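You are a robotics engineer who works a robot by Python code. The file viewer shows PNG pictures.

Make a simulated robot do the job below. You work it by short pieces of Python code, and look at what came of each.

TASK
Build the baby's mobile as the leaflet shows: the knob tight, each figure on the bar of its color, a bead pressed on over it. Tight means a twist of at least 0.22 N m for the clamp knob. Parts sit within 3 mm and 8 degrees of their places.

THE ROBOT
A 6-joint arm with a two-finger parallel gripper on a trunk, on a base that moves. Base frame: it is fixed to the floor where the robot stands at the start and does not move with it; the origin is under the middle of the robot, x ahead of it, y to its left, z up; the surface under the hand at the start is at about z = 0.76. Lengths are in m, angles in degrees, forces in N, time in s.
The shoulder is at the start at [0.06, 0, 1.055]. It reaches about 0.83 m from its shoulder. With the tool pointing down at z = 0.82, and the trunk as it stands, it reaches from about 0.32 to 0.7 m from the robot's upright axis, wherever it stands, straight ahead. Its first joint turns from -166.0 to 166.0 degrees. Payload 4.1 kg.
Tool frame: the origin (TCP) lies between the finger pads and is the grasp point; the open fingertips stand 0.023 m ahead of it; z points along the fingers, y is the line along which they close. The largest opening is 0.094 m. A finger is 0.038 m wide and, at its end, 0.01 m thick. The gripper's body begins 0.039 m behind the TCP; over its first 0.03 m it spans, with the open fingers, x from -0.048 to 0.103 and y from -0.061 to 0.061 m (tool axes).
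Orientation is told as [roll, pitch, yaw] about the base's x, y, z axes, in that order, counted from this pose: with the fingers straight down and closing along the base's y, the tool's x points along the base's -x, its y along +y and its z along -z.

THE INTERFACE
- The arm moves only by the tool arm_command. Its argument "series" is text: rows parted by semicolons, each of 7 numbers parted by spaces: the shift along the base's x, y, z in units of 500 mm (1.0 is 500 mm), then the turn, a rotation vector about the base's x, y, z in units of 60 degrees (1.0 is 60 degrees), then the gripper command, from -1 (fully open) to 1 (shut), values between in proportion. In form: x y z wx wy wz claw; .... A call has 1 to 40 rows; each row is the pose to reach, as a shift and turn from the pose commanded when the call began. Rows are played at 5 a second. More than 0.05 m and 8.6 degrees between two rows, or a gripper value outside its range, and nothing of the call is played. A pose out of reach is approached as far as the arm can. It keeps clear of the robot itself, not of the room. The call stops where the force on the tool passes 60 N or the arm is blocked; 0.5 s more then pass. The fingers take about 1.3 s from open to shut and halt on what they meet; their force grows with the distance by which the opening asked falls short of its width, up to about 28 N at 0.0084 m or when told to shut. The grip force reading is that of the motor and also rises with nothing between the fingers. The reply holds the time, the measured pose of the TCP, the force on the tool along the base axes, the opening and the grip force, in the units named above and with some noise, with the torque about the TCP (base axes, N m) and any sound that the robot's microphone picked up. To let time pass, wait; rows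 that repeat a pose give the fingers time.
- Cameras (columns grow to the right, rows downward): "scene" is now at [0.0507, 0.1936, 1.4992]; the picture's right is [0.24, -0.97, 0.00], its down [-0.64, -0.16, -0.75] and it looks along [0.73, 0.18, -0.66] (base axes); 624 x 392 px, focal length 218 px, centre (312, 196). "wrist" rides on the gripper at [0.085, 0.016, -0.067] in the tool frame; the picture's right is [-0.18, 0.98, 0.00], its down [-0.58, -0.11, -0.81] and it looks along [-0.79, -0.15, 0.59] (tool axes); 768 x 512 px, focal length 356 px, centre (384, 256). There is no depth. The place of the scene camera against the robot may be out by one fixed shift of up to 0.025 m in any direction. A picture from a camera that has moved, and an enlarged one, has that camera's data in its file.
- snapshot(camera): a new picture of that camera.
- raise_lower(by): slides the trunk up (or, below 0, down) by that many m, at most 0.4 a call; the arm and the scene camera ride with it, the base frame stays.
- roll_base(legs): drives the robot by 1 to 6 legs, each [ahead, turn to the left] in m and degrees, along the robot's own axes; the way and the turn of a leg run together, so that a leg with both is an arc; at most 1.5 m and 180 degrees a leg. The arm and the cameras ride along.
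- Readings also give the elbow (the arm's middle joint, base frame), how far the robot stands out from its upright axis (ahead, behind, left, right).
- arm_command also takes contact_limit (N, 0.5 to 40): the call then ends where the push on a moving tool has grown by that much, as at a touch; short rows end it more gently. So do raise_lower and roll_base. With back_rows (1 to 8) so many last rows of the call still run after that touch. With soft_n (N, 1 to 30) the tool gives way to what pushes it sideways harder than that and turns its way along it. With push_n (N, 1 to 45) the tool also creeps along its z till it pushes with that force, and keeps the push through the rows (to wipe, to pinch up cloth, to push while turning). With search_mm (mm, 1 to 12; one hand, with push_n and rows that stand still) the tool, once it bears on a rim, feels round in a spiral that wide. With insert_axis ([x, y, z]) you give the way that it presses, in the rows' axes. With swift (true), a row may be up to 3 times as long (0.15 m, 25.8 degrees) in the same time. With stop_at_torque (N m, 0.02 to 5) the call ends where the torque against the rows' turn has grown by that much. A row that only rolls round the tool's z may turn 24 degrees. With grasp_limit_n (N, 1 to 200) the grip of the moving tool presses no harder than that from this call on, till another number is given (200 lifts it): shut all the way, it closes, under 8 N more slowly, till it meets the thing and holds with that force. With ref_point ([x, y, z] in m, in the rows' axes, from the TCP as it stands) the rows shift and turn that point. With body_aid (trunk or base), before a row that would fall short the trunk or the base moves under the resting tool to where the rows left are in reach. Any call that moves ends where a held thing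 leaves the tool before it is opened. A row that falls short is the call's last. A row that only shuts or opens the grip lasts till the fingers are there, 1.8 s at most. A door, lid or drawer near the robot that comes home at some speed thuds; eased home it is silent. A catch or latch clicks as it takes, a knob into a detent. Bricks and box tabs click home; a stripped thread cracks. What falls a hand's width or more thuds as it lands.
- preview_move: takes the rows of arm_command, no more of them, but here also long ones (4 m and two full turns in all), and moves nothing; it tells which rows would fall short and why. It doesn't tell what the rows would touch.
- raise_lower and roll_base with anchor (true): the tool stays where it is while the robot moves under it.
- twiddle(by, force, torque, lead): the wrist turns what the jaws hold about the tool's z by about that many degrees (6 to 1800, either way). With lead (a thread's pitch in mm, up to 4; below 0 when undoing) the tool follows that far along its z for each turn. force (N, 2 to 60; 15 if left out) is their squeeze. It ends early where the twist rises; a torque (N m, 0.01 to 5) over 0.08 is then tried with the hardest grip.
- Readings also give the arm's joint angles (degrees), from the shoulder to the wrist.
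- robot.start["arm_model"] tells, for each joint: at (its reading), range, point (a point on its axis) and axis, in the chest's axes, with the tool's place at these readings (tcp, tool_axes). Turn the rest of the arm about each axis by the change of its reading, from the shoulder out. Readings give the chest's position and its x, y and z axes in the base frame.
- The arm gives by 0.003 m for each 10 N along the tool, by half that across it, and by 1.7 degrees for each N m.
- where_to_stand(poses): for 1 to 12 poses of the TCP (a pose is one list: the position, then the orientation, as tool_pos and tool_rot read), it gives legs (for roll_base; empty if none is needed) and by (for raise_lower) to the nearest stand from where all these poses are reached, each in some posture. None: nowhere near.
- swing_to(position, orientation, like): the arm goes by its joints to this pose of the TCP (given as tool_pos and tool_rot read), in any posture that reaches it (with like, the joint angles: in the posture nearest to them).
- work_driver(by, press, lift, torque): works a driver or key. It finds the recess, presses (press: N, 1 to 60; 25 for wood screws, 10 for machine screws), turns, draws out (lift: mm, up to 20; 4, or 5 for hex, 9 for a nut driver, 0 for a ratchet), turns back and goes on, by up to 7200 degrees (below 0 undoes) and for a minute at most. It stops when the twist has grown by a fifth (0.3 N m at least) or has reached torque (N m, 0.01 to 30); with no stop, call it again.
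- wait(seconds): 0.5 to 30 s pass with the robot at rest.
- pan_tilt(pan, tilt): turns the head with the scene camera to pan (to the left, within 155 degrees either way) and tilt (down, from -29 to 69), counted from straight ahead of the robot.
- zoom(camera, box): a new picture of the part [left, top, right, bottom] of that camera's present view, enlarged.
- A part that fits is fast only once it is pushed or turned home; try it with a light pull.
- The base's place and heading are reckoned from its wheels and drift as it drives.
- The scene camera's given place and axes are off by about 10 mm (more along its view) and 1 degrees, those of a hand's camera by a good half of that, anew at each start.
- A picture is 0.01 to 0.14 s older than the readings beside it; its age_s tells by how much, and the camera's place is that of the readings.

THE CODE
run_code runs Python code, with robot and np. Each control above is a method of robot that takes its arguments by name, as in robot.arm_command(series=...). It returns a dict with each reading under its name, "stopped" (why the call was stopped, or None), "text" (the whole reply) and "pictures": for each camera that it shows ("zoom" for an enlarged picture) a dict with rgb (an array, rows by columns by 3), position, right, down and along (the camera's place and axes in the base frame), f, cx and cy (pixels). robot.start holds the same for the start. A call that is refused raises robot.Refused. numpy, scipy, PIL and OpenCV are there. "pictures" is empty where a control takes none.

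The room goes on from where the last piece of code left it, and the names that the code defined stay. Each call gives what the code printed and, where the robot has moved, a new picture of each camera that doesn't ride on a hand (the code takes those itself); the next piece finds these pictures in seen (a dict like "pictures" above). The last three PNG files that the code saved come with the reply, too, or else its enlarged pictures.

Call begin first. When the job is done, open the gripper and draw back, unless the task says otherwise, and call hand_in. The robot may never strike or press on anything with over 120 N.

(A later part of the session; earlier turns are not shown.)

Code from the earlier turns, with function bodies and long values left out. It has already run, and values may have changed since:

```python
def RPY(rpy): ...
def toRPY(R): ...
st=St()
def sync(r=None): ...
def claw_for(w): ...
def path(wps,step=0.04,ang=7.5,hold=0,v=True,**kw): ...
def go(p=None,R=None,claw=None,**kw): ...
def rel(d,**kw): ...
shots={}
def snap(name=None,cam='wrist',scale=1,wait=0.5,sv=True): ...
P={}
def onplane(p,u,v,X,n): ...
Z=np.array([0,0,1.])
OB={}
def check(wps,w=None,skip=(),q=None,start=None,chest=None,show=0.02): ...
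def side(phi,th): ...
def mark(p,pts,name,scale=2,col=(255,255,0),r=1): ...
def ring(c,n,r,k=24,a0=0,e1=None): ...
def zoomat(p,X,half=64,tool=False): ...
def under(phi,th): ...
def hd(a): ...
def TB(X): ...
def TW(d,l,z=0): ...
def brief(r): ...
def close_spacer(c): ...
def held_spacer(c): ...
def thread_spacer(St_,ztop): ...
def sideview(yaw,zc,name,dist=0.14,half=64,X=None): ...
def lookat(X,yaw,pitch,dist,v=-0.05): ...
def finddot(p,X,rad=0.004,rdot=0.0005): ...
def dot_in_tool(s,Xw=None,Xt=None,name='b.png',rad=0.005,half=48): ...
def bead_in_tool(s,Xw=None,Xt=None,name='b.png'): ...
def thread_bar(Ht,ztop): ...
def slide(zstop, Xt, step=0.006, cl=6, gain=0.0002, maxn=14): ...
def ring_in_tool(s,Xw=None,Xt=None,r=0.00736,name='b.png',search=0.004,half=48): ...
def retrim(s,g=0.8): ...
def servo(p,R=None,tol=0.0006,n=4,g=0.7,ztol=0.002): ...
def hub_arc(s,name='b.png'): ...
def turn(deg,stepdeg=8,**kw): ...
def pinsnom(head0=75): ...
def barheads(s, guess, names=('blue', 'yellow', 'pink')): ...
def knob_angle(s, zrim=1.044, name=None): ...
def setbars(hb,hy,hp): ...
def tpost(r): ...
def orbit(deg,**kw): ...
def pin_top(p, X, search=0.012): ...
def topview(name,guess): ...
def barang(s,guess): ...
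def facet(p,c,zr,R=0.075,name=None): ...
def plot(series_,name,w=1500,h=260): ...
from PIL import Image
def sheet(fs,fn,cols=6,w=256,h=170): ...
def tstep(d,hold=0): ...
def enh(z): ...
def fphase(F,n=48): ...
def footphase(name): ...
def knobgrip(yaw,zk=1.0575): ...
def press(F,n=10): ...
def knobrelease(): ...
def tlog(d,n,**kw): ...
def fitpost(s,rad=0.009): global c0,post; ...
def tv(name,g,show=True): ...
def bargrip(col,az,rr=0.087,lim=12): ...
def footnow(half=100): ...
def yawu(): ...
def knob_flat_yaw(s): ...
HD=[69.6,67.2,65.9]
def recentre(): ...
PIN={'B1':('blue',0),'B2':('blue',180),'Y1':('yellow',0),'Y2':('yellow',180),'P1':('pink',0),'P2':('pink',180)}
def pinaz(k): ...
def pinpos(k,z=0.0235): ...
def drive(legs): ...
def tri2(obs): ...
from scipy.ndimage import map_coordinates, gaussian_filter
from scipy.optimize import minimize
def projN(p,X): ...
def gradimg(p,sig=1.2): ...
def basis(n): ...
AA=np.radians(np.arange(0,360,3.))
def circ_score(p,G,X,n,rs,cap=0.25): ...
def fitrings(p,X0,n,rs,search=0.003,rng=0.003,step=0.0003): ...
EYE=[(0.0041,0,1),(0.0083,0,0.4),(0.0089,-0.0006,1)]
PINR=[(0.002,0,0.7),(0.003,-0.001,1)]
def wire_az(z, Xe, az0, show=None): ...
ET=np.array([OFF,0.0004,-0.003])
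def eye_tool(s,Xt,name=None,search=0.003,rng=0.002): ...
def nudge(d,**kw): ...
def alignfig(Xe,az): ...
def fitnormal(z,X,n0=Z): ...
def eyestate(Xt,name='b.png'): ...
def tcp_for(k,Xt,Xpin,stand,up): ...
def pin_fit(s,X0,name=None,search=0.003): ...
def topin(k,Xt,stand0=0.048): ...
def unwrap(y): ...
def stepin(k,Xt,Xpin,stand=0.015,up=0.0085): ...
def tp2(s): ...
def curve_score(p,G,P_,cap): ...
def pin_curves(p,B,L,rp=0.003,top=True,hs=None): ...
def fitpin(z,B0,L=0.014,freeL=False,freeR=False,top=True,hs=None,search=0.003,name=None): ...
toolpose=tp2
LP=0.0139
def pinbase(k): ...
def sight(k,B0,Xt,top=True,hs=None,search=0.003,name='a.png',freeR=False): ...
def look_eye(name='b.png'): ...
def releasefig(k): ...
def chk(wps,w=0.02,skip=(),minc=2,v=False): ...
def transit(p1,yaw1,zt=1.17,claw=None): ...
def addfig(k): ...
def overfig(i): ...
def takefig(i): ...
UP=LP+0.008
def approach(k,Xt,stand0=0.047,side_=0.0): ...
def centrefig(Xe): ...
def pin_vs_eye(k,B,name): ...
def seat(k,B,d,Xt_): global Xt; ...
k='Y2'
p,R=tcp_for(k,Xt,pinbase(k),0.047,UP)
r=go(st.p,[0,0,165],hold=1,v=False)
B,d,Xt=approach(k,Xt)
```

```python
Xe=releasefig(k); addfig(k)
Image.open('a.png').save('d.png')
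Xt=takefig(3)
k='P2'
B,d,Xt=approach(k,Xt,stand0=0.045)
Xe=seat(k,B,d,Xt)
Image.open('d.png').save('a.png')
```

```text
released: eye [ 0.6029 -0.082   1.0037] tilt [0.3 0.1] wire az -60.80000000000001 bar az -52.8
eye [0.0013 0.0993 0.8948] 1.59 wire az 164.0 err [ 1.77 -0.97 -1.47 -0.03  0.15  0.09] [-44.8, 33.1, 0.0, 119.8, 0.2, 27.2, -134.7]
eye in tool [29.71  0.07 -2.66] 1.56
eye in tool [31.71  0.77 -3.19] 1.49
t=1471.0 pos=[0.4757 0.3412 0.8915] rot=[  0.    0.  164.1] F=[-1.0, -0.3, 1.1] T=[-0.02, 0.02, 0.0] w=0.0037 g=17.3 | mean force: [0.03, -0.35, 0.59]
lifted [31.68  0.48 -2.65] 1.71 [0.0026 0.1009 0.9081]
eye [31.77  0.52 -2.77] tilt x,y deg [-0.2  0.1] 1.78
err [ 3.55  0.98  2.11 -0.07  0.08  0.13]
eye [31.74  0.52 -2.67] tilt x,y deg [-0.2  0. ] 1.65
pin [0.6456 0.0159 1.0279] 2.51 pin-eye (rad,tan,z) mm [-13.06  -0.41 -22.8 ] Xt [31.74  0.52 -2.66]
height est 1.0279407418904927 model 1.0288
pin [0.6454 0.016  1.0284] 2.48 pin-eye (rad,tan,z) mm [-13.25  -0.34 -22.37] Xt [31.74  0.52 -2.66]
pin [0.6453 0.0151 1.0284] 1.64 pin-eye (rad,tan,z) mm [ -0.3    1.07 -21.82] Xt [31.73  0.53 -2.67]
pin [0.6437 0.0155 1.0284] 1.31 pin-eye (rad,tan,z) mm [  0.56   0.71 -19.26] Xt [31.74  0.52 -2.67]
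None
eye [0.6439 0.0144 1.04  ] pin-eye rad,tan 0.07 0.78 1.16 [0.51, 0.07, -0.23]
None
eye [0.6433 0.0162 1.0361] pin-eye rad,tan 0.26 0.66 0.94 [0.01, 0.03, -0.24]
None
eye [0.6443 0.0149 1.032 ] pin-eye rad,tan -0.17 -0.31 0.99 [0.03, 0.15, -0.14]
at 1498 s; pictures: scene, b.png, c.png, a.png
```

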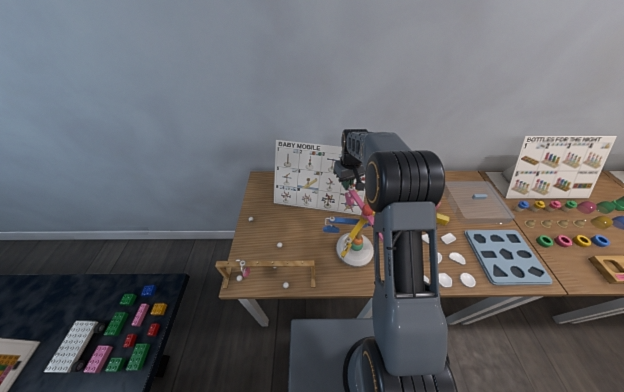

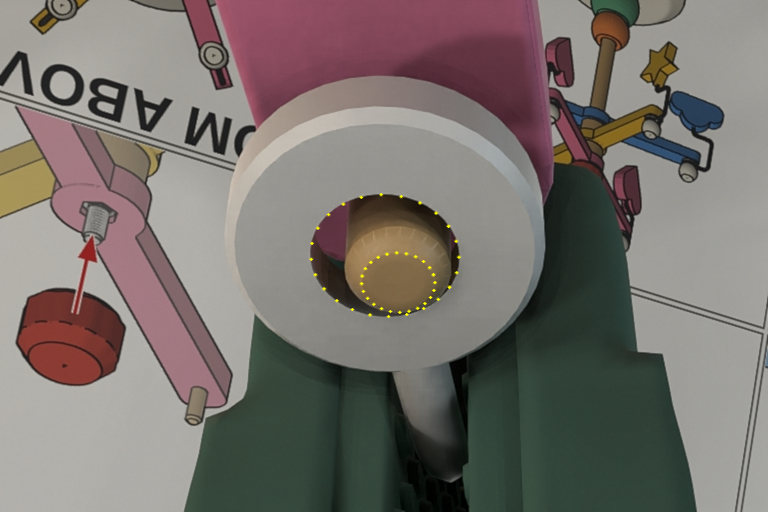

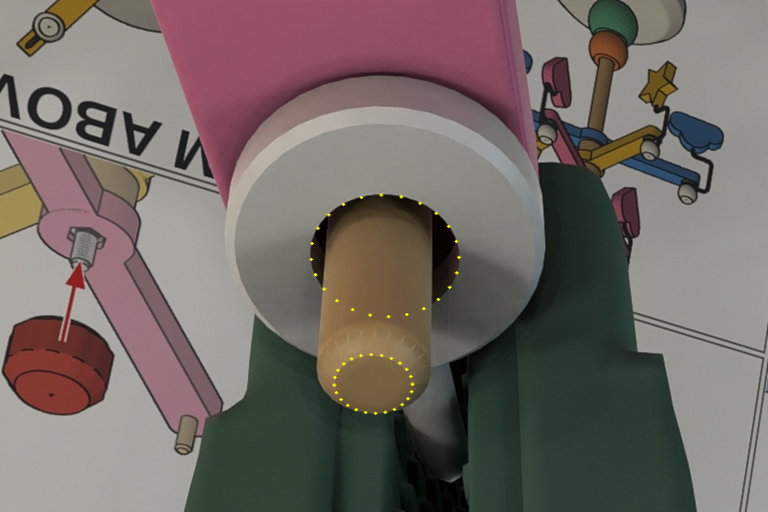

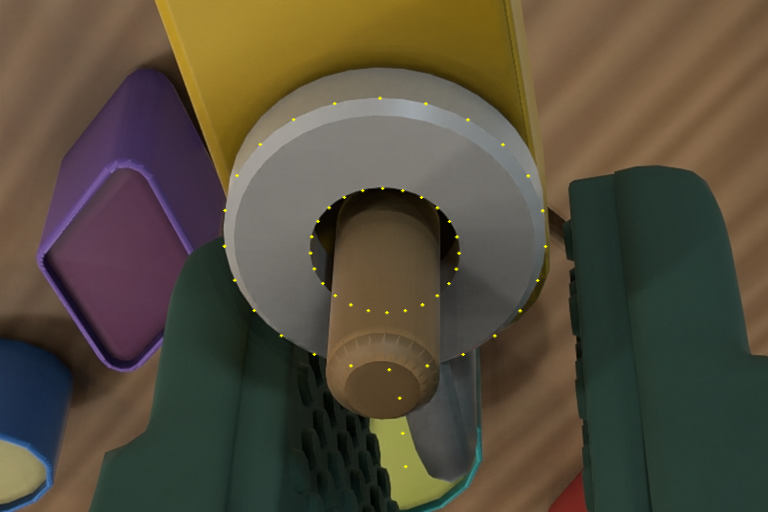

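```python
Xe=releasefig(k); addfig(k)
Image.open('a.png').save('d.png')
Xt=takefig(5)
k='P1'
B,d,Xt=approach(k,Xt,stand0=0.045)
Xe=seat(k,B,d,Xt)
Image.open('d.png').save('a.png')
```

```text
released: eye [0.6444 0.0149 1.0318] tilt [-0.   0.2] wire az -1.6000000000000227 bar az 5.9
eye [0.0013 0.2007 0.8947] 1.72 wire az 164.5 err [ 1.18  0.43  1.05 -0.14 -0.01  0.05] [-53.7, 41.3, 0.0, 102.3, -0.2, 36.5, -125.4]
eye in tool [30.91  1.85 -0.61] 1.56
eye in tool [30.91  1.   -2.7 ] 1.57
t=1517.9 pos=[0.501  0.439  0.8916] rot=[  0.2   0.  164.4] F=[-0.3, -0.3, -0.2] T=[0.01, 0.01, 0.03] w=0.0035 g=17.2 | mean force: [-0.16, -0.26, -0.01]
lifted [31.44  0.43 -3.7 ] 1.72 [0.0008 0.2005 0.9084]
eye [31.57  0.49 -3.88] tilt x,y deg [-0.3  0.2] 1.74
err [1.19 1.68 2.09 0.13 0.16 0.2 ]
eye [31.56  0.51 -3.81] tilt x,y deg [-0.1  0.2] 1.66
pin [ 0.4264 -0.006   1.0268] 2.47 pin-eye (rad,tan,z) mm [-15.17   0.32 -20.81] Xt [31.56  0.52 -3.81]
height est 1.0268388889743503 model 1.0288
pin [ 0.4268 -0.0061  1.0278] 2.38 pin-eye (rad,tan,z) mm [-15.59   0.47 -19.82] Xt [31.56  0.52 -3.81]
pin [ 0.4262 -0.0069  1.0278] 1.64 pin-eye (rad,tan,z) mm [ -0.31  -0.24 -20.68] Xt [31.56  0.52 -3.81]
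pin [ 0.4258 -0.0068  1.0278] 1.37 pin-eye (rad,tan,z) mm [  0.75  -0.53 -20.53] Xt [31.55  0.52 -3.82]
pin [ 0.4268 -0.007   1.0278] 1.01 pin-eye (rad,tan,z) mm [ -0.46  -0.21 -18.66] Xt [31.57  0.52 -3.81]
None
eye [ 0.426  -0.0057  1.0392] pin-eye rad,tan -0.61 0.98 1.08 [0.43, 0.04, -0.02]
None
eye [ 0.4266 -0.0075  1.0347] pin-eye rad,tan -0.53 -0.54 1.04 [0.01, 0.18, -0.14]
None
eye [ 0.4271 -0.0074  1.0322] pin-eye rad,tan -0.09 -0.62 1.22 [0.45, 0.0, -0.24]
at 1551 s; pictures: scene, b.png, c.png, a.png
```

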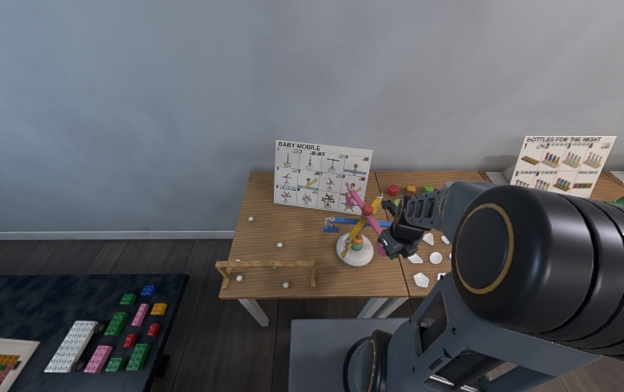

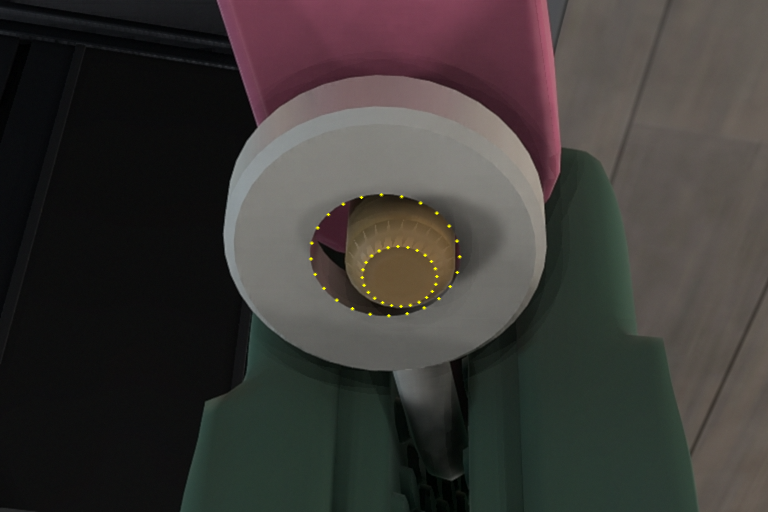

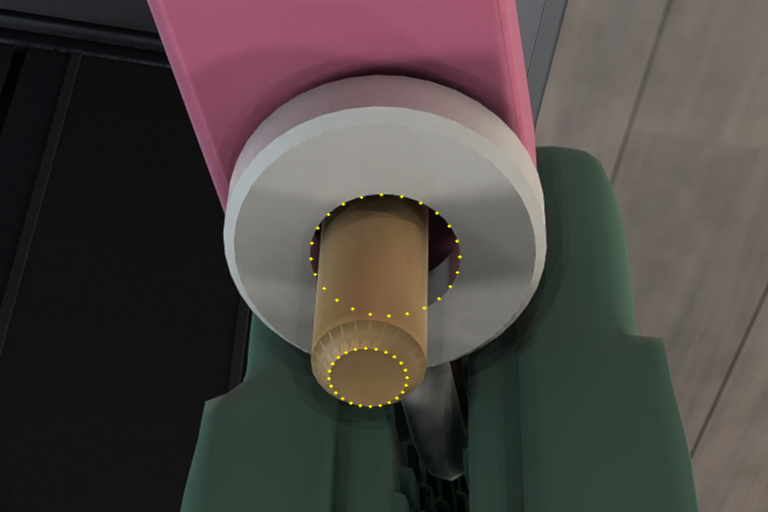

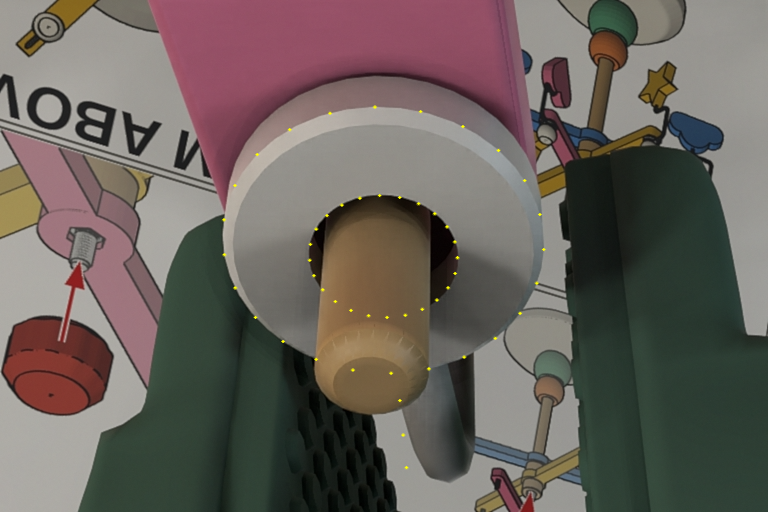

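```python
r=nudge([0,0,-0.001],contact_limit=3)
Xe=releasefig(k); addfig(k)
Image.open('a.png').save('c.png')
transit(TW(0.485,0.175,1.20),-45,zt=1.2)
g=tv('top16',HD)
s=shots['top16']; z=robot.zoom(camera='wrist',box=[220,0,580,330]); Image.fromarray(z['pictures']['zoom']['rgb']).resize((1152,768)).save('b.png')
```

```text
released: eye [ 0.427  -0.0074  1.032 ] tilt [ 0.1 -0.4] wire az -182.10000000000002 bar az -174.1
[0.5363 0.0039 1.0411]
[68.6, 66.2, 65.9] ((1.12, 0.0542, 428), array([0.5364, 0.0038]), array([-0.01, -0.  , 75.51]))
at 1566 s; pictures: scene, c.png, a.png, b.png
```

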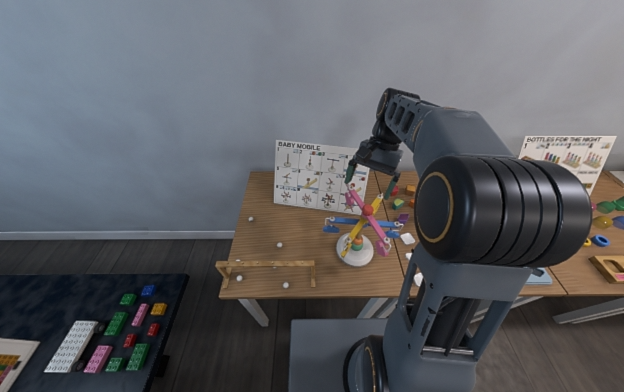

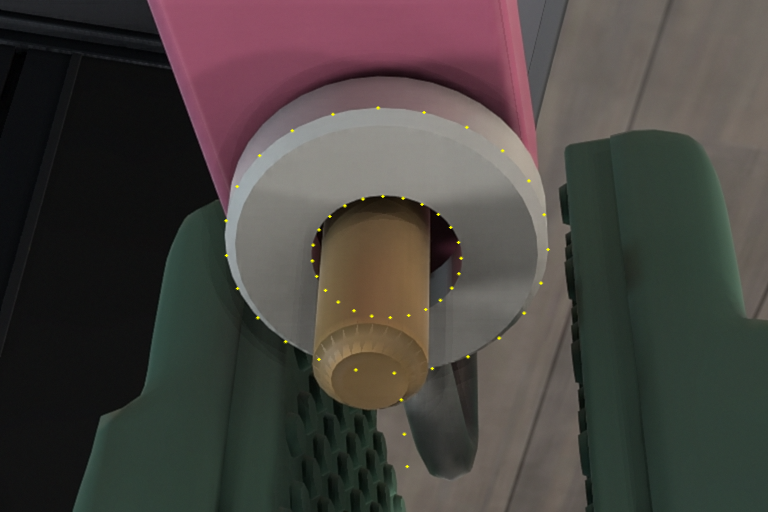

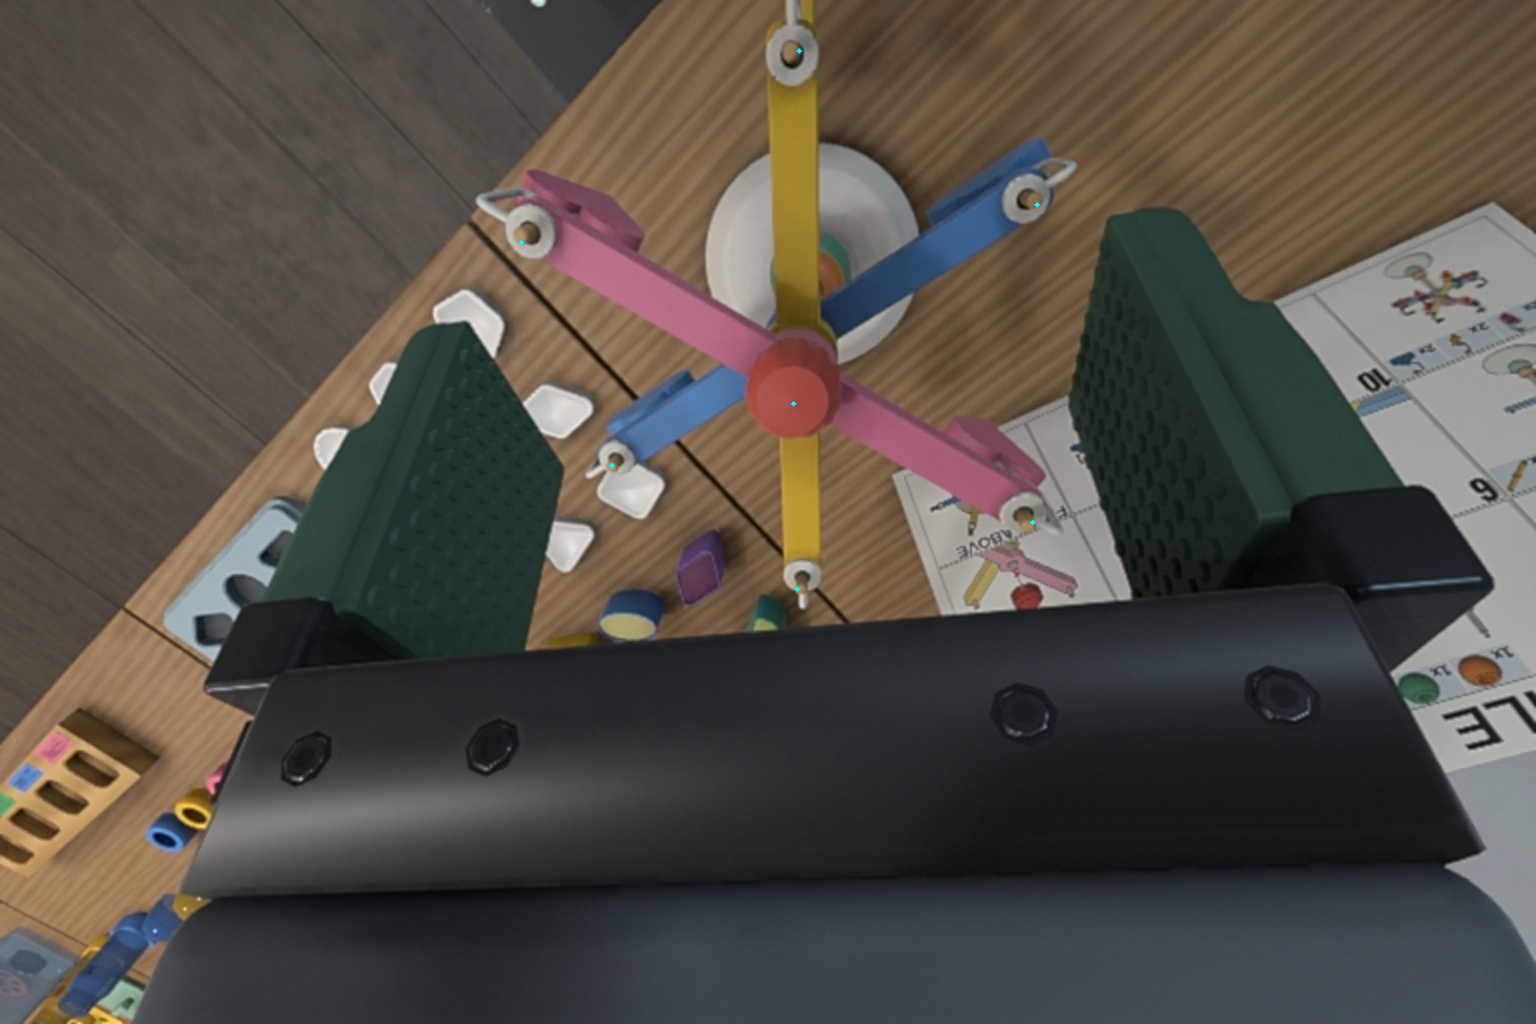

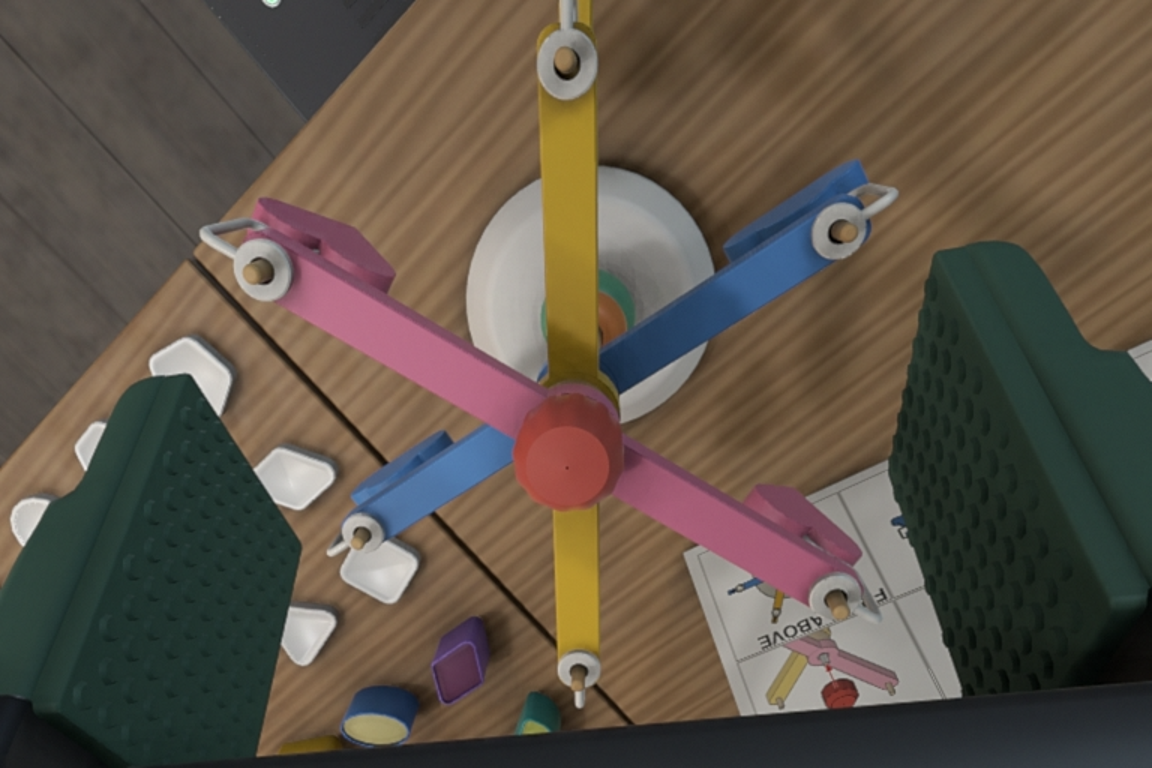

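```python
HD=[68.8,66.9,65.9]; post=np.array([0.5361,0.0043,1.0411]); c0=np.array([post[0],post[1],0]); recentre()
for k in PIN: addfig(k)
for b in ['b1','b2','b3','b4','b5','b6']: print(b,np.round(P[b],4),TB(np.array(P[b])).round(3))
print(under(165,25).round(2), side(165,48).round(2))
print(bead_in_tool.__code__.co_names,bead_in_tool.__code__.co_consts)
ob=np.array([0.009,0.0004,0.0175]); Rb=RPY([0,0,-15])
Xb=np.r_[P['b6'][:2],0.769]; pb=Xb-Rb@ob
transit(pb,-15,zt=1.15,claw=claw_for(0.04))
chk([(pb+[0,0,0.04],Rb),(pb,Rb)],w=0.04,skip=('b6',),v=True)
r=go(pb+[0,0,0.025],Rb,hold=2)
s=snap('bd'); z=zoomat(s,Xb,half=48); shots['bdz1']=z; mark(z,[Xb,Xb+[0,0,0.0076]],'b.png',scale=1,r=2)
```

```text
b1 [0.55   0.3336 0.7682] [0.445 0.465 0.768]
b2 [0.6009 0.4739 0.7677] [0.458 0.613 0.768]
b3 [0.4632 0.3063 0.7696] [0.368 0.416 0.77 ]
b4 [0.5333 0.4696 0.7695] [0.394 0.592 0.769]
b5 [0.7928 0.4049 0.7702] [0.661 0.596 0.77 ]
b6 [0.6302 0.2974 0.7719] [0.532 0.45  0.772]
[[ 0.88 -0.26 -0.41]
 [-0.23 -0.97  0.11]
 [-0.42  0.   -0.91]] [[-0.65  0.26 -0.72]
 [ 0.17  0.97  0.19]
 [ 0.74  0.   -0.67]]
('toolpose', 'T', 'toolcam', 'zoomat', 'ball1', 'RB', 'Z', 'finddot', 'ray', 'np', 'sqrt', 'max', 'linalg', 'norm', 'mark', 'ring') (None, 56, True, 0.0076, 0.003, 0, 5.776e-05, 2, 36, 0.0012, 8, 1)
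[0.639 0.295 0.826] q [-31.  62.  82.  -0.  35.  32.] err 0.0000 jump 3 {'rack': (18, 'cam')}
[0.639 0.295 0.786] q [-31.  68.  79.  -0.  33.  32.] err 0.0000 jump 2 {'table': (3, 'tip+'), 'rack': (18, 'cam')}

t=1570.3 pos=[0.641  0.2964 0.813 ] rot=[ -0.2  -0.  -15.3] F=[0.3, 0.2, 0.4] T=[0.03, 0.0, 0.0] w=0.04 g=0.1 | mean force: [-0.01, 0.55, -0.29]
at 1571 s; pictures: scene, bd.png, b.png
```

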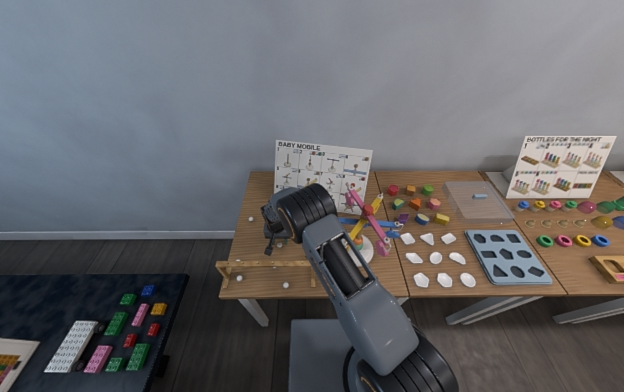

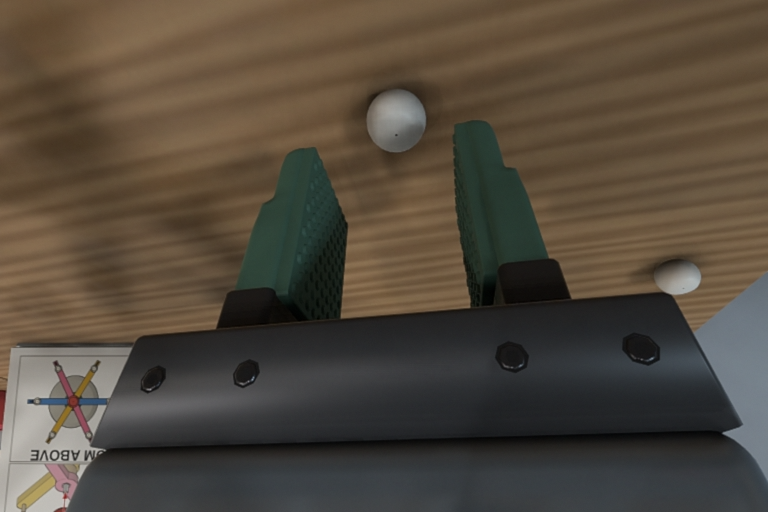

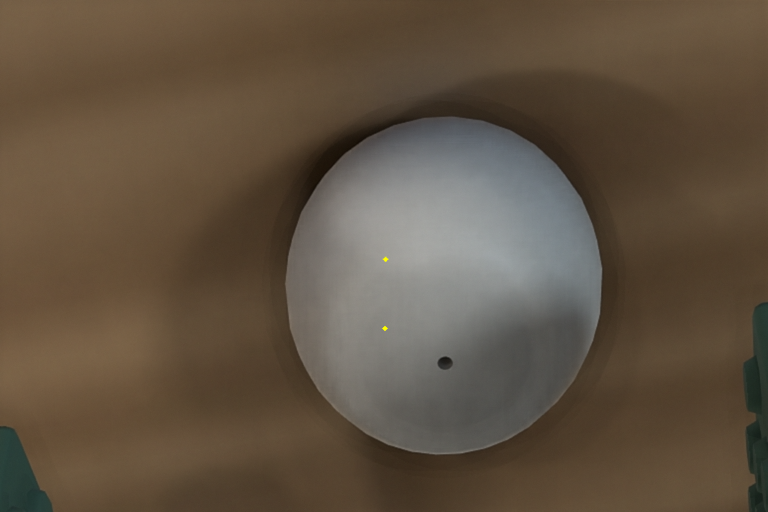

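```python
RBD=0.010
def ball_curve(z,X,R=None):
    R=R or RBD; o=np.array(z['position']); w=X-o; d=np.linalg.norm(w); e1,e2,w=basis(w); k_=1-(R/d)**2
    return o+w*d*k_+R*np.sqrt(k_)*(np.outer(np.cos(AA),e1)+np.outer(np.sin(AA),e2))
def fitball(z,X0,search=0.005,rng=0.002):
    G2=gradimg(z,4.0); G1=gradimg(z,1.2); o=np.array(z['position']); a1,a2,w=basis(X0-o)
    best=(-1,None)
    for x in np.arange(-search,search+1e-9,0.0004):
        for y in np.arange(-search,search+1e-9,0.0004):
            X=X0+x*a1+y*a2; v=curve_score(z,G2,ball_curve(z,X),0.1)
            if v>best[0]: best=(v,X)
    X=best[1]; a1,a2,w=basis(X-o); res=[]
    for d0 in ([0] if rng==0 else [-rng,0,rng]):
        v=np.array([0,0,d0*50]); unp=lambda v:X+(v[0]*a1+v[1]*a2+(20*v[2]*w if rng else 0))/1000
        for G,cap in ((G2,0.1),(G1,0.25)):
            m=minimize(lambda v:-curve_score(z,G,ball_curve(z,unp(v)),cap),v,method='Nelder-Mead',options=dict(initial_simplex=v+np.r_[np.zeros((1,3)),0.08*np.eye(3)],xatol=0.002,fatol=1e-5)); v=m.x
        res.append((m.fun,unp(v)))
    res.sort(key=lambda t:t[0]); return res[0][1],-res[0][0]
def dot_px(z,X,rad=0.003):
    uv=projN(z,X)[0]; sc_=z['f']/np.linalg.norm(X-np.array(z['position'])); a=z['rgb'].astype(float).mean(2)
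    dog=(gaussian_filter(a,0.0009*sc_)-gaussian_filter(a,0.0003*sc_))/(gaussian_filter(a,0.0009*sc_)+5)
    yy,xx=np.mgrid[:a.shape[0],:a.shape[1]]; dog[(xx-uv[0])**2+(yy-uv[1])**2>(rad*sc_)**2]=-1
    j,i=np.unravel_index(dog.argmax(),dog.shape); m=(dog>0.6*dog[j,i])&((xx-i)**2+(yy-j)**2<(0.0008*sc_)**2); w_=(dog-0.6*dog[j,i])*m
    return np.array([(xx*w_).sum(),(yy*w_).sum()])/w_.sum()+0.5, dog[j,i]
def rayN(z,uv):
    d=np.array(z['along'])+np.array(z['right'])*(uv[0]-z['cx'])/z['f']+np.array(z['down'])*(uv[1]-z['cy'])/z['f']; return np.array(z['position']),d/np.linalg.norm(d)
def bead_fit(s,X0,name='b.png',search=0.005,rng=0.002,half=52):
    z=zoomat(s,X0,half=half); X,sc=fitball(z,X0,search,rng)
    uv,q=dot_px(z,X+[0,0,HDOT]); o,d=rayN(z,uv)
    # dot offset from the vertical through the centre
    D_=o+d*((X[2]+HDOT-o[2])/d[2]); 
    t_=np.cross(d,Z); t_/=np.linalg.norm(t_); h_=np.cross(t_,d); hgt=-((X-o)@h_)/h_[2]
    if name: mark(z,list(ball_curve(z,X)[::4])+[D_],name,scale=1,r=1)
    return X,sc,D_-X,hgt,z
HDOT=0.0085
X,sc,dd_,hgt,z=bead_fit(s,Xb,search=0.006); print(X.round(4),sc,(dd_*1000).round(2),hgt)
r=go(X-Rb@ob+[0,0,0.008],Rb,hold=2,v=False)
s=snap('bd',sv=False); X2,sc,dd_,hgt,z=bead_fit(s,X,'a.png'); print(X2.round(4),sc,(dd_*1000).round(2),hgt)
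```

```text
[0.6307 0.3013 0.7742] 0.8588165416937642 [-0.61  0.27  8.5 ] 0.007548130281045942
[0.6301 0.3025 0.7728] 0.8790408882630444 [-0.69  0.33  8.5 ] 0.007562608283740978
at 1572 s; pictures: scene, b.png, a.png
```

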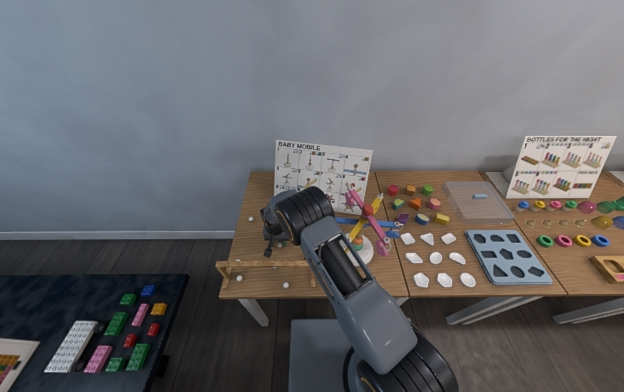

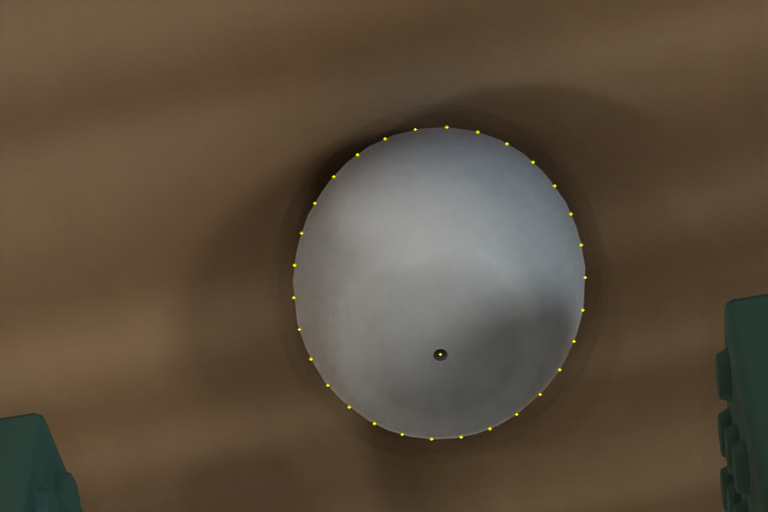

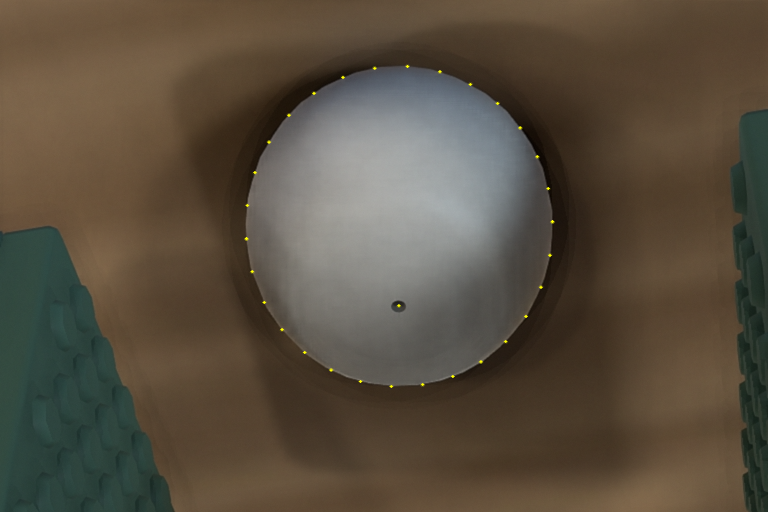

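```python
VB=[]
def beadview(X):
    s=snap('bd',sv=False); z=zoomat(s,X,half=52); Xf,sc=fitball(z,X,0.006,0.003); uv,q=dot_px(z,Xf+[0,0,0.0076]); VB.append((z,Xf,uv)); print(Xf.round(4),round(sc,2)); return Xf
beadview(X2)
for yaw in (-75,45,105,160):
    R=RPY([0,0,yaw]); p=np.r_[X2[:2],0.769]-R@ob+[0,0,0.03]
    wps=[(np.r_[st.p[:2],0.83],st.R)]
    y0=toRPY(st.R)[2]
    for t in (0.5,1): wps.append((np.r_[p[:2],0.83],RPY([0,0,y0+(yaw-y0)*t])))
    wps.append((p,R))
    chk(wps,w=0.04,skip=('b6',),minc=8)
    path(wps,hold=2,v=False); beadview(X2)
Xc,e=tri2([(z,*projN(z,Xf)[0]) for z,Xf,uv in VB]); print('centre',Xc,e)
Xd,e=tri2([(z,*uv) for z,Xf,uv in VB]); print('dot',Xd,e)
print([round(10*np.linalg.norm(Xc-z['position'])/np.linalg.norm(Xf-z['position']),2) for z,Xf,uv in VB])
```

```text
[0.6301 0.3024 0.7727] 0.88
[0.6338 0.3037 0.7743] 0.83
[0.6307 0.2989 0.7719] 0.84
[0.6348 0.2975 0.7715] 0.85
[0.637  0.2987 0.7724] 0.71
centre [0.6342 0.3002 0.767 ] [np.float64(0.41), np.float64(0.99), np.float64(0.92), np.float64(0.55), np.float64(0.14)]
dot [0.6342 0.3002 0.775 ] [np.float64(0.38), np.float64(0.99), np.float64(0.94), np.float64(0.54), np.float64(0.16)]
[np.float64(10.61), np.float64(10.59), np.float64(10.45), np.float64(10.4), np.float64(10.48)]
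at 1586 s; pictures: scene, 2293_zoom.png, 2297_zoom.png, 2301_zoom.png
```

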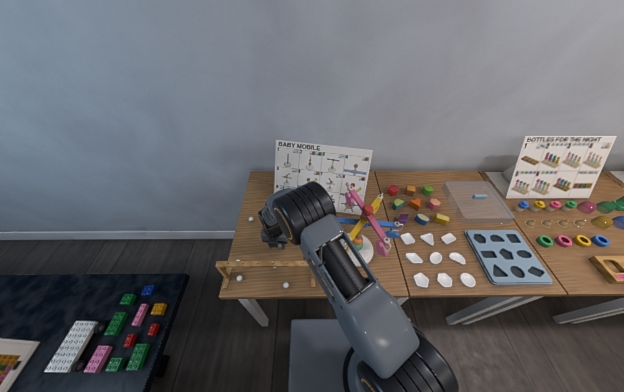

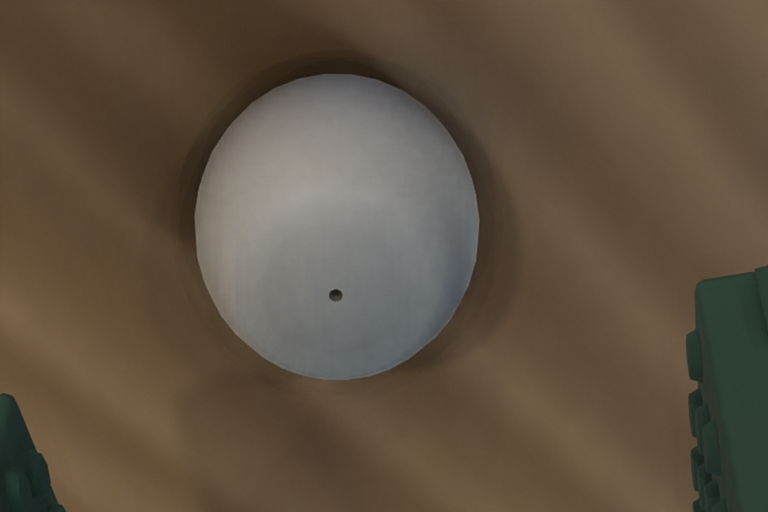

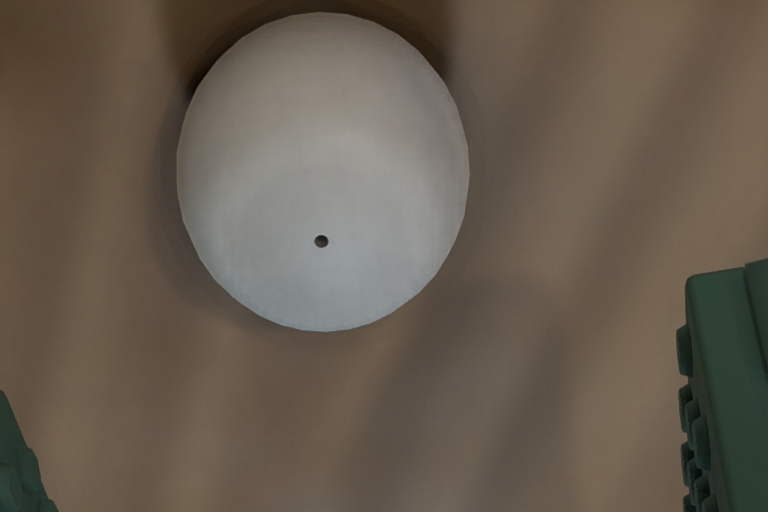

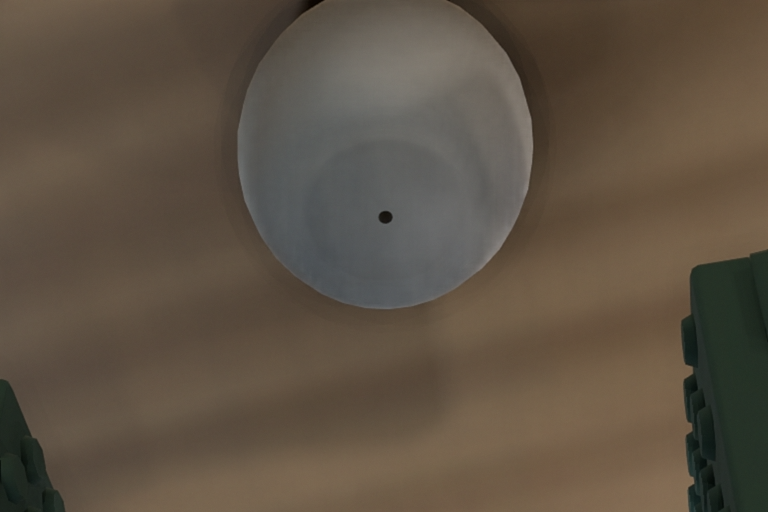

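```python
RBD=0.0105; HDOT=0.008; ZBD=0.7675
OBV=np.array([0.009,0.0004,0.0182])
def bead_tool(Xt_,name='b.png',search=0.003,rng=0.0015):
    s=snap('bd',sv=False); pa,Ra=tp2(s); X,sc,dd_,hgt,z=bead_fit(s,pa+Ra@Xt_,name,search,rng); Xt_=Ra.T@(X-pa)
    tilt=np.degrees(dd_[:2]/HDOT); print('bead',X.round(4),'tool',(Xt_*1000).round(2),round(sc,2),'tilt',tilt.round(1))
    return Xt_,X,sc,Ra,tilt
def centrebead(X,R,ob):
    for it in range(7):
        s=snap('bd',sv=False); pa,Ra=tp2(s); Xn,sc,dd_,hgt,z=bead_fit(s,X,'b.png',0.004,0.0015); Xt_=Ra.T@(Xn-pa); d=Xt_-ob
        print('bead in tool',(Xt_*1000).round(2),round(sc,2),'z',round(Xn[2],4))
        if sc<0.55: print('poor'); continue
        dw=Ra@d
        if abs(d[1])<0.0007 and np.hypot(d[0],d[2])<0.0022 and abs(dw[2])<0.0013: break
        nudge(0.65*dw,contact_limit=5); X=Xn
    return Xt_
Rb=RPY([0,0,160]); X=np.r_[Xc[:2],ZBD]
r=go(X-Rb@OBV+[0,0,0.003],Rb,claw_for(0.034),hold=2,contact_limit=5,v=False)
Xt=centrebead(X,Rb,OBV)
r=go(claw=claw_for(0.025),hold=2,v=False)
r=go(claw=1,grasp_limit_n=10,hold=4)
r=go(claw=1,grasp_limit_n=200,hold=2)
Xt,X,sc,Ra,tilt=bead_tool(Xt,'a.png')
r=rel([0,0,0.04],hold=1)
Xt,X,sc,Ra,tilt=bead_tool(Xt,'b.png')
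```

```text
bead in tool [ 9.56  1.83 23.85] 0.85 z 0.7681
bead in tool [ 8.7   0.86 19.04] 0.84 z 0.7678
t=1592.9 pos=[0.6251 0.3041 0.7855] rot=[ -0.2   0.  160. ] F=[0.1, -0.3, 0.9] T=[0.0, -0.02, -0.01] w=0.0197 g=8.1 | mean force: [-0.04, 0.11, 0.16]
t=1593.6 pos=[0.6251 0.3041 0.7855] rot=[ -0.2   0.  160. ] F=[0.1, -0.5, 0.6] T=[-0.01, -0.01, 0.01] w=0.0191 g=27.2 | mean force: [0.14, -0.39, 0.47]
bead [0.6341 0.301  0.7678] tool [ 8.82  0.38 19.46] 0.77 tilt [-0.2  0.1]
t=1595.0 pos=[0.6244 0.3023 0.8269] rot=[ -0.2   0.  160. ] F=[-1.2, 0.2, 0.7] T=[0.0, -0.01, -0.03] w=0.0191 g=27.3
bead [0.6328 0.2984 0.8077] tool [ 8.69  0.37 19.64] 0.62 tilt [-0.3  0.1]
at 1595 s; pictures: scene, a.png, b.png
```

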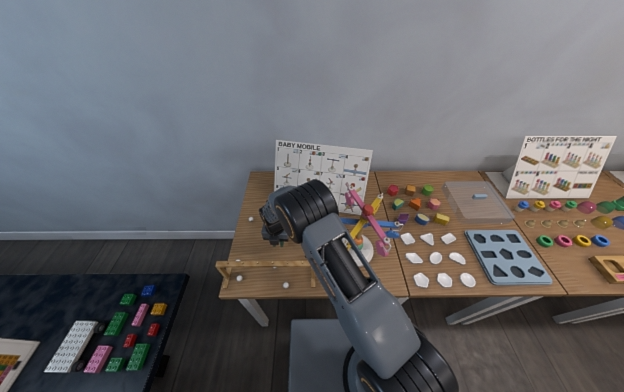

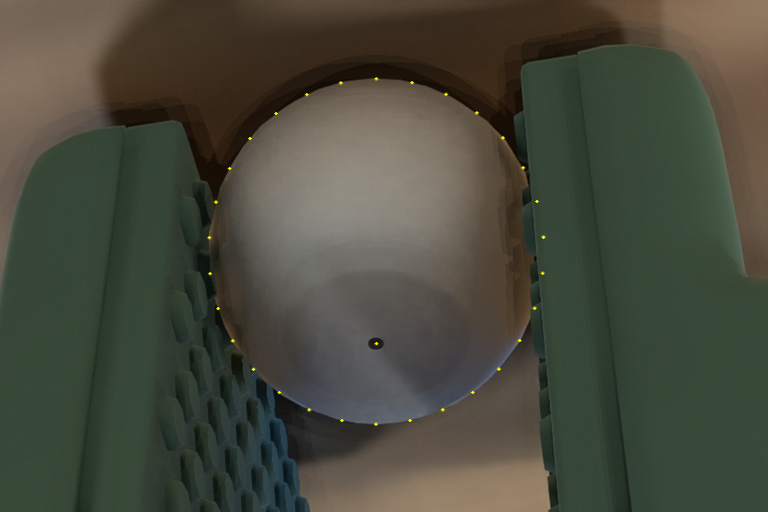

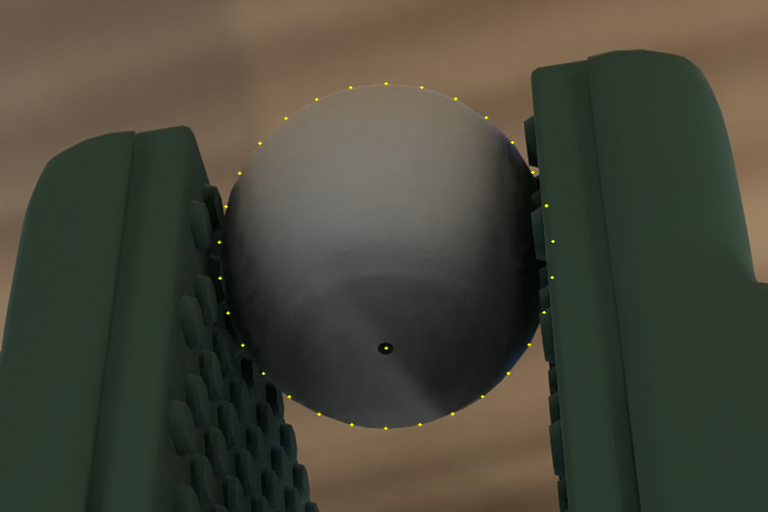

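```python
PROT=0.0109
def visible(z,P_,Xb,pa,Ra,pin=None):
    o=np.array(z['position']); D_=P_-o; L_=np.linalg.norm(D_,axis=1); D_=D_/L_[:,None]
    t=(Xb-o)@D_.T; dist=np.linalg.norm(Xb-o-D_*t[:,None],axis=1); ok=dist>RBD+0.0005
    ot=Ra.T@(o-pa); Dt=D_@Ra
    for lo,hi in (((-0.020,0.0085,-0.04),(0.020,0.03,0.0235)),((-0.020,-0.03,-0.04),(0.020,-0.0078,0.0235))):
        t1=(np.array(lo)-ot)/Dt; t2=(np.array(hi)-ot)/Dt; tn=np.minimum(t1,t2).max(1); tf=np.maximum(t1,t2).min(1); ok&=~((tn<tf)&(tn<L_))
    if pin is not None:
        for h in np.linspace(0.001,PROT,8):
            Q_=o+D_*((pin[2]+h-o[2])/D_[:,2])[:,None]; ok&=np.hypot(*(Q_-pin)[:,:2].T)>0.0035
    return ok
def masked_score(p,G,curves,cap):
    tot=0; n=0
    for P_,m,wt in curves:
        if m.sum()==0: continue
        uv=projN(p,P_); t=np.roll(uv,-1,0)-np.roll(uv,1,0); t/=np.linalg.norm(t,axis=1)[:,None]; uv=uv[m]; t=t[m]; co=[uv[:,1]-0.5,uv[:,0]-0.5]
        g=np.sqrt(sum((map_coordinates(G[0][c],co,order=1)*t[:,1]-map_coordinates(G[1][c],co,order=1)*t[:,0])**2 for c in range(3)))
        tot+=wt*np.sum(g/(g+cap)); n+=wt*m.sum()
    return tot/max(n,1)
CIRC=np.c_[np.cos(AA),np.sin(AA),0*AA]
def fit_eye_masked(z,E0,Xb,pa,Ra,search=0.003,freeR=True):
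    o=np.array(z['position']); toward=(o-E0)*[1,1,0]; toward/=np.linalg.norm(toward); near=CIRC@toward>0.1
    RS=[(0.0041,0,1,None),(0.0083,0,0.6,None),(0.0089,-0.0006,1,None),(0.0089,-0.003,0.6,near)]
    def masks(E): return [visible(z,E+r_*CIRC+[0,0,h],Xb,pa,Ra,E)&(True if m is None else m) for r_,h,w,m in RS]
    curves=lambda E,Ms:[(E+r_*CIRC+[0,0,h],m,w) for (r_,h,w,_),m in zip(RS,Ms)]
    G2=gradimg(z,3.0); G1=gradimg(z,1.2); Ms=masks(E0); best=(-1,None)
    for x in np.arange(-search,search+1e-9,0.0003):
        for y in np.arange(-search,search+1e-9,0.0003):
            E=E0+[x,y,0]; v=masked_score(z,G2,curves(E,Ms),0.1)
            if v>best[0]: best=(v,E)
    E1=best[1]; Ms=masks(E1); w=(E1-o)/np.linalg.norm(E1-o); res=[]
    unp=lambda v:E1+np.array([v[0],v[1],0])/1000+(0.02*v[2]*w if freeR else 0)
    for d0 in ((-0.08,0,0.08) if freeR else (0,)):
        v=np.array([0,0,d0])
        for G,cap in ((G2,0.1),(G1,0.25)):
            m=minimize(lambda v:-masked_score(z,G,curves(unp(v),Ms),cap),v,method='Nelder-Mead',options=dict(initial_simplex=v+np.r_[np.zeros((1,3)),0.07*np.eye(3)],xatol=0.002,fatol=1e-5)); v=m.x
        res.append((m.fun,unp(v)))
    res.sort(key=lambda t:t[0]); E=res[0][1]
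    return E,-res[0][0],[q for P_,m,w in curves(E,Ms) for q in P_[m][::3]]
def fit_pintop(z,E):
    X0=E+[0,0,PROT]; X,sc=fitrings(z,X0,Z,PINR,search=0.0015,rng=0); return onplane(z,*projN(z,X)[0],X0,Z),sc
def eyeguess(k): return pinbase(k)+[0,0,0.0028]
def bead_pose(E,R,Xt,up,off=(0,0,0)): return E+np.array(off)+[0,0,PROT+0.008+up]-R@Xt
def survey(k,E0,Xt,name='a.png',pintop=True,search=0.004,freeR=True):
    s=snap('bp',sv=False); pa,Ra=tp2(s); Xb=pa+Ra@Xt; z=zoomat(s,(E0+Xb)/2 if not pintop else E0+[0,0,0.006],half=64)
    E,sc,pts=fit_eye_masked(z,E0,Xb,pa,Ra,search,freeR); T_=None
    if pintop:
        T_,sc2=fit_pintop(z,E); pts+=list(ring(T_,Z,0.002)); print('pin off eye',((T_-E)[:2]*1000).round(2),round(sc2,2))
    pts+=list(ball_curve(z,Xb)[::6]); mark(z,pts,name,scale=1,r=1)
    print('eye',E.round(4),round(sc,2),'eye-bead',((E-Xb)*1000).round(2))
    return E,T_,Xb
k='B1'; az=pinaz(k); R=RPY([0,0,az]); E0=eyeguess(k)
p=bead_pose(E0,R,Xt,0.006,0.014*hd(az))
OB.pop('b6',None)
transit(p,az,zt=1.13)
chk([(p,R),(bead_pose(E0,R,Xt,-PROT),R)],w=0.02,v=True,minc=-5)
r=go(p+[0,0,0.01],R,v=False); r=go(p,R,hold=2)
E,T_,Xb=survey(k,E0,Xt)
Xt,X,sc,Ra,tilt=bead_tool(Xt,'b.png',search=0.0012)
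```

```text
[0.584 0.128 1.02 ] q [-12.  27. 107.   0.  46. -71.] err 0.0000 jump 3 {'blueM': (14, 'tip-'), 'mB1': (23, 'tip+'), 'knobM': (25, 'cam')}
[0.579 0.115 1.003] q [-11.  28. 109.   0.  43. -72.] err 0.0000 jump 1 {'blueM': (7, 'tip+'), 'knobM': (8, 'cam'), 'mB1': (11, 'tip+'), 'post': (24, 'cam')}

t=1601.9 pos=[0.5849 0.1281 1.0236] rot=[-0.2  0.2 68.4] F=[0.2, 0.2, -0.3] T=[0.02, -0.01, -0.01] w=0.0191 g=26.9 | mean force: [0.37, 0.28, -0.04]
pin off eye [0.25 0.45] 0.98
eye [0.5736 0.1054 0.9765] 0.74 eye-bead [ -8.36 -13.91 -27.98]
bead [0.5821 0.1195 1.0042] tool [ 8.48  0.31 19.86] 0.64 tilt [-0.1 -0.4]
at 1603 s; pictures: scene, a.png, b.png
```

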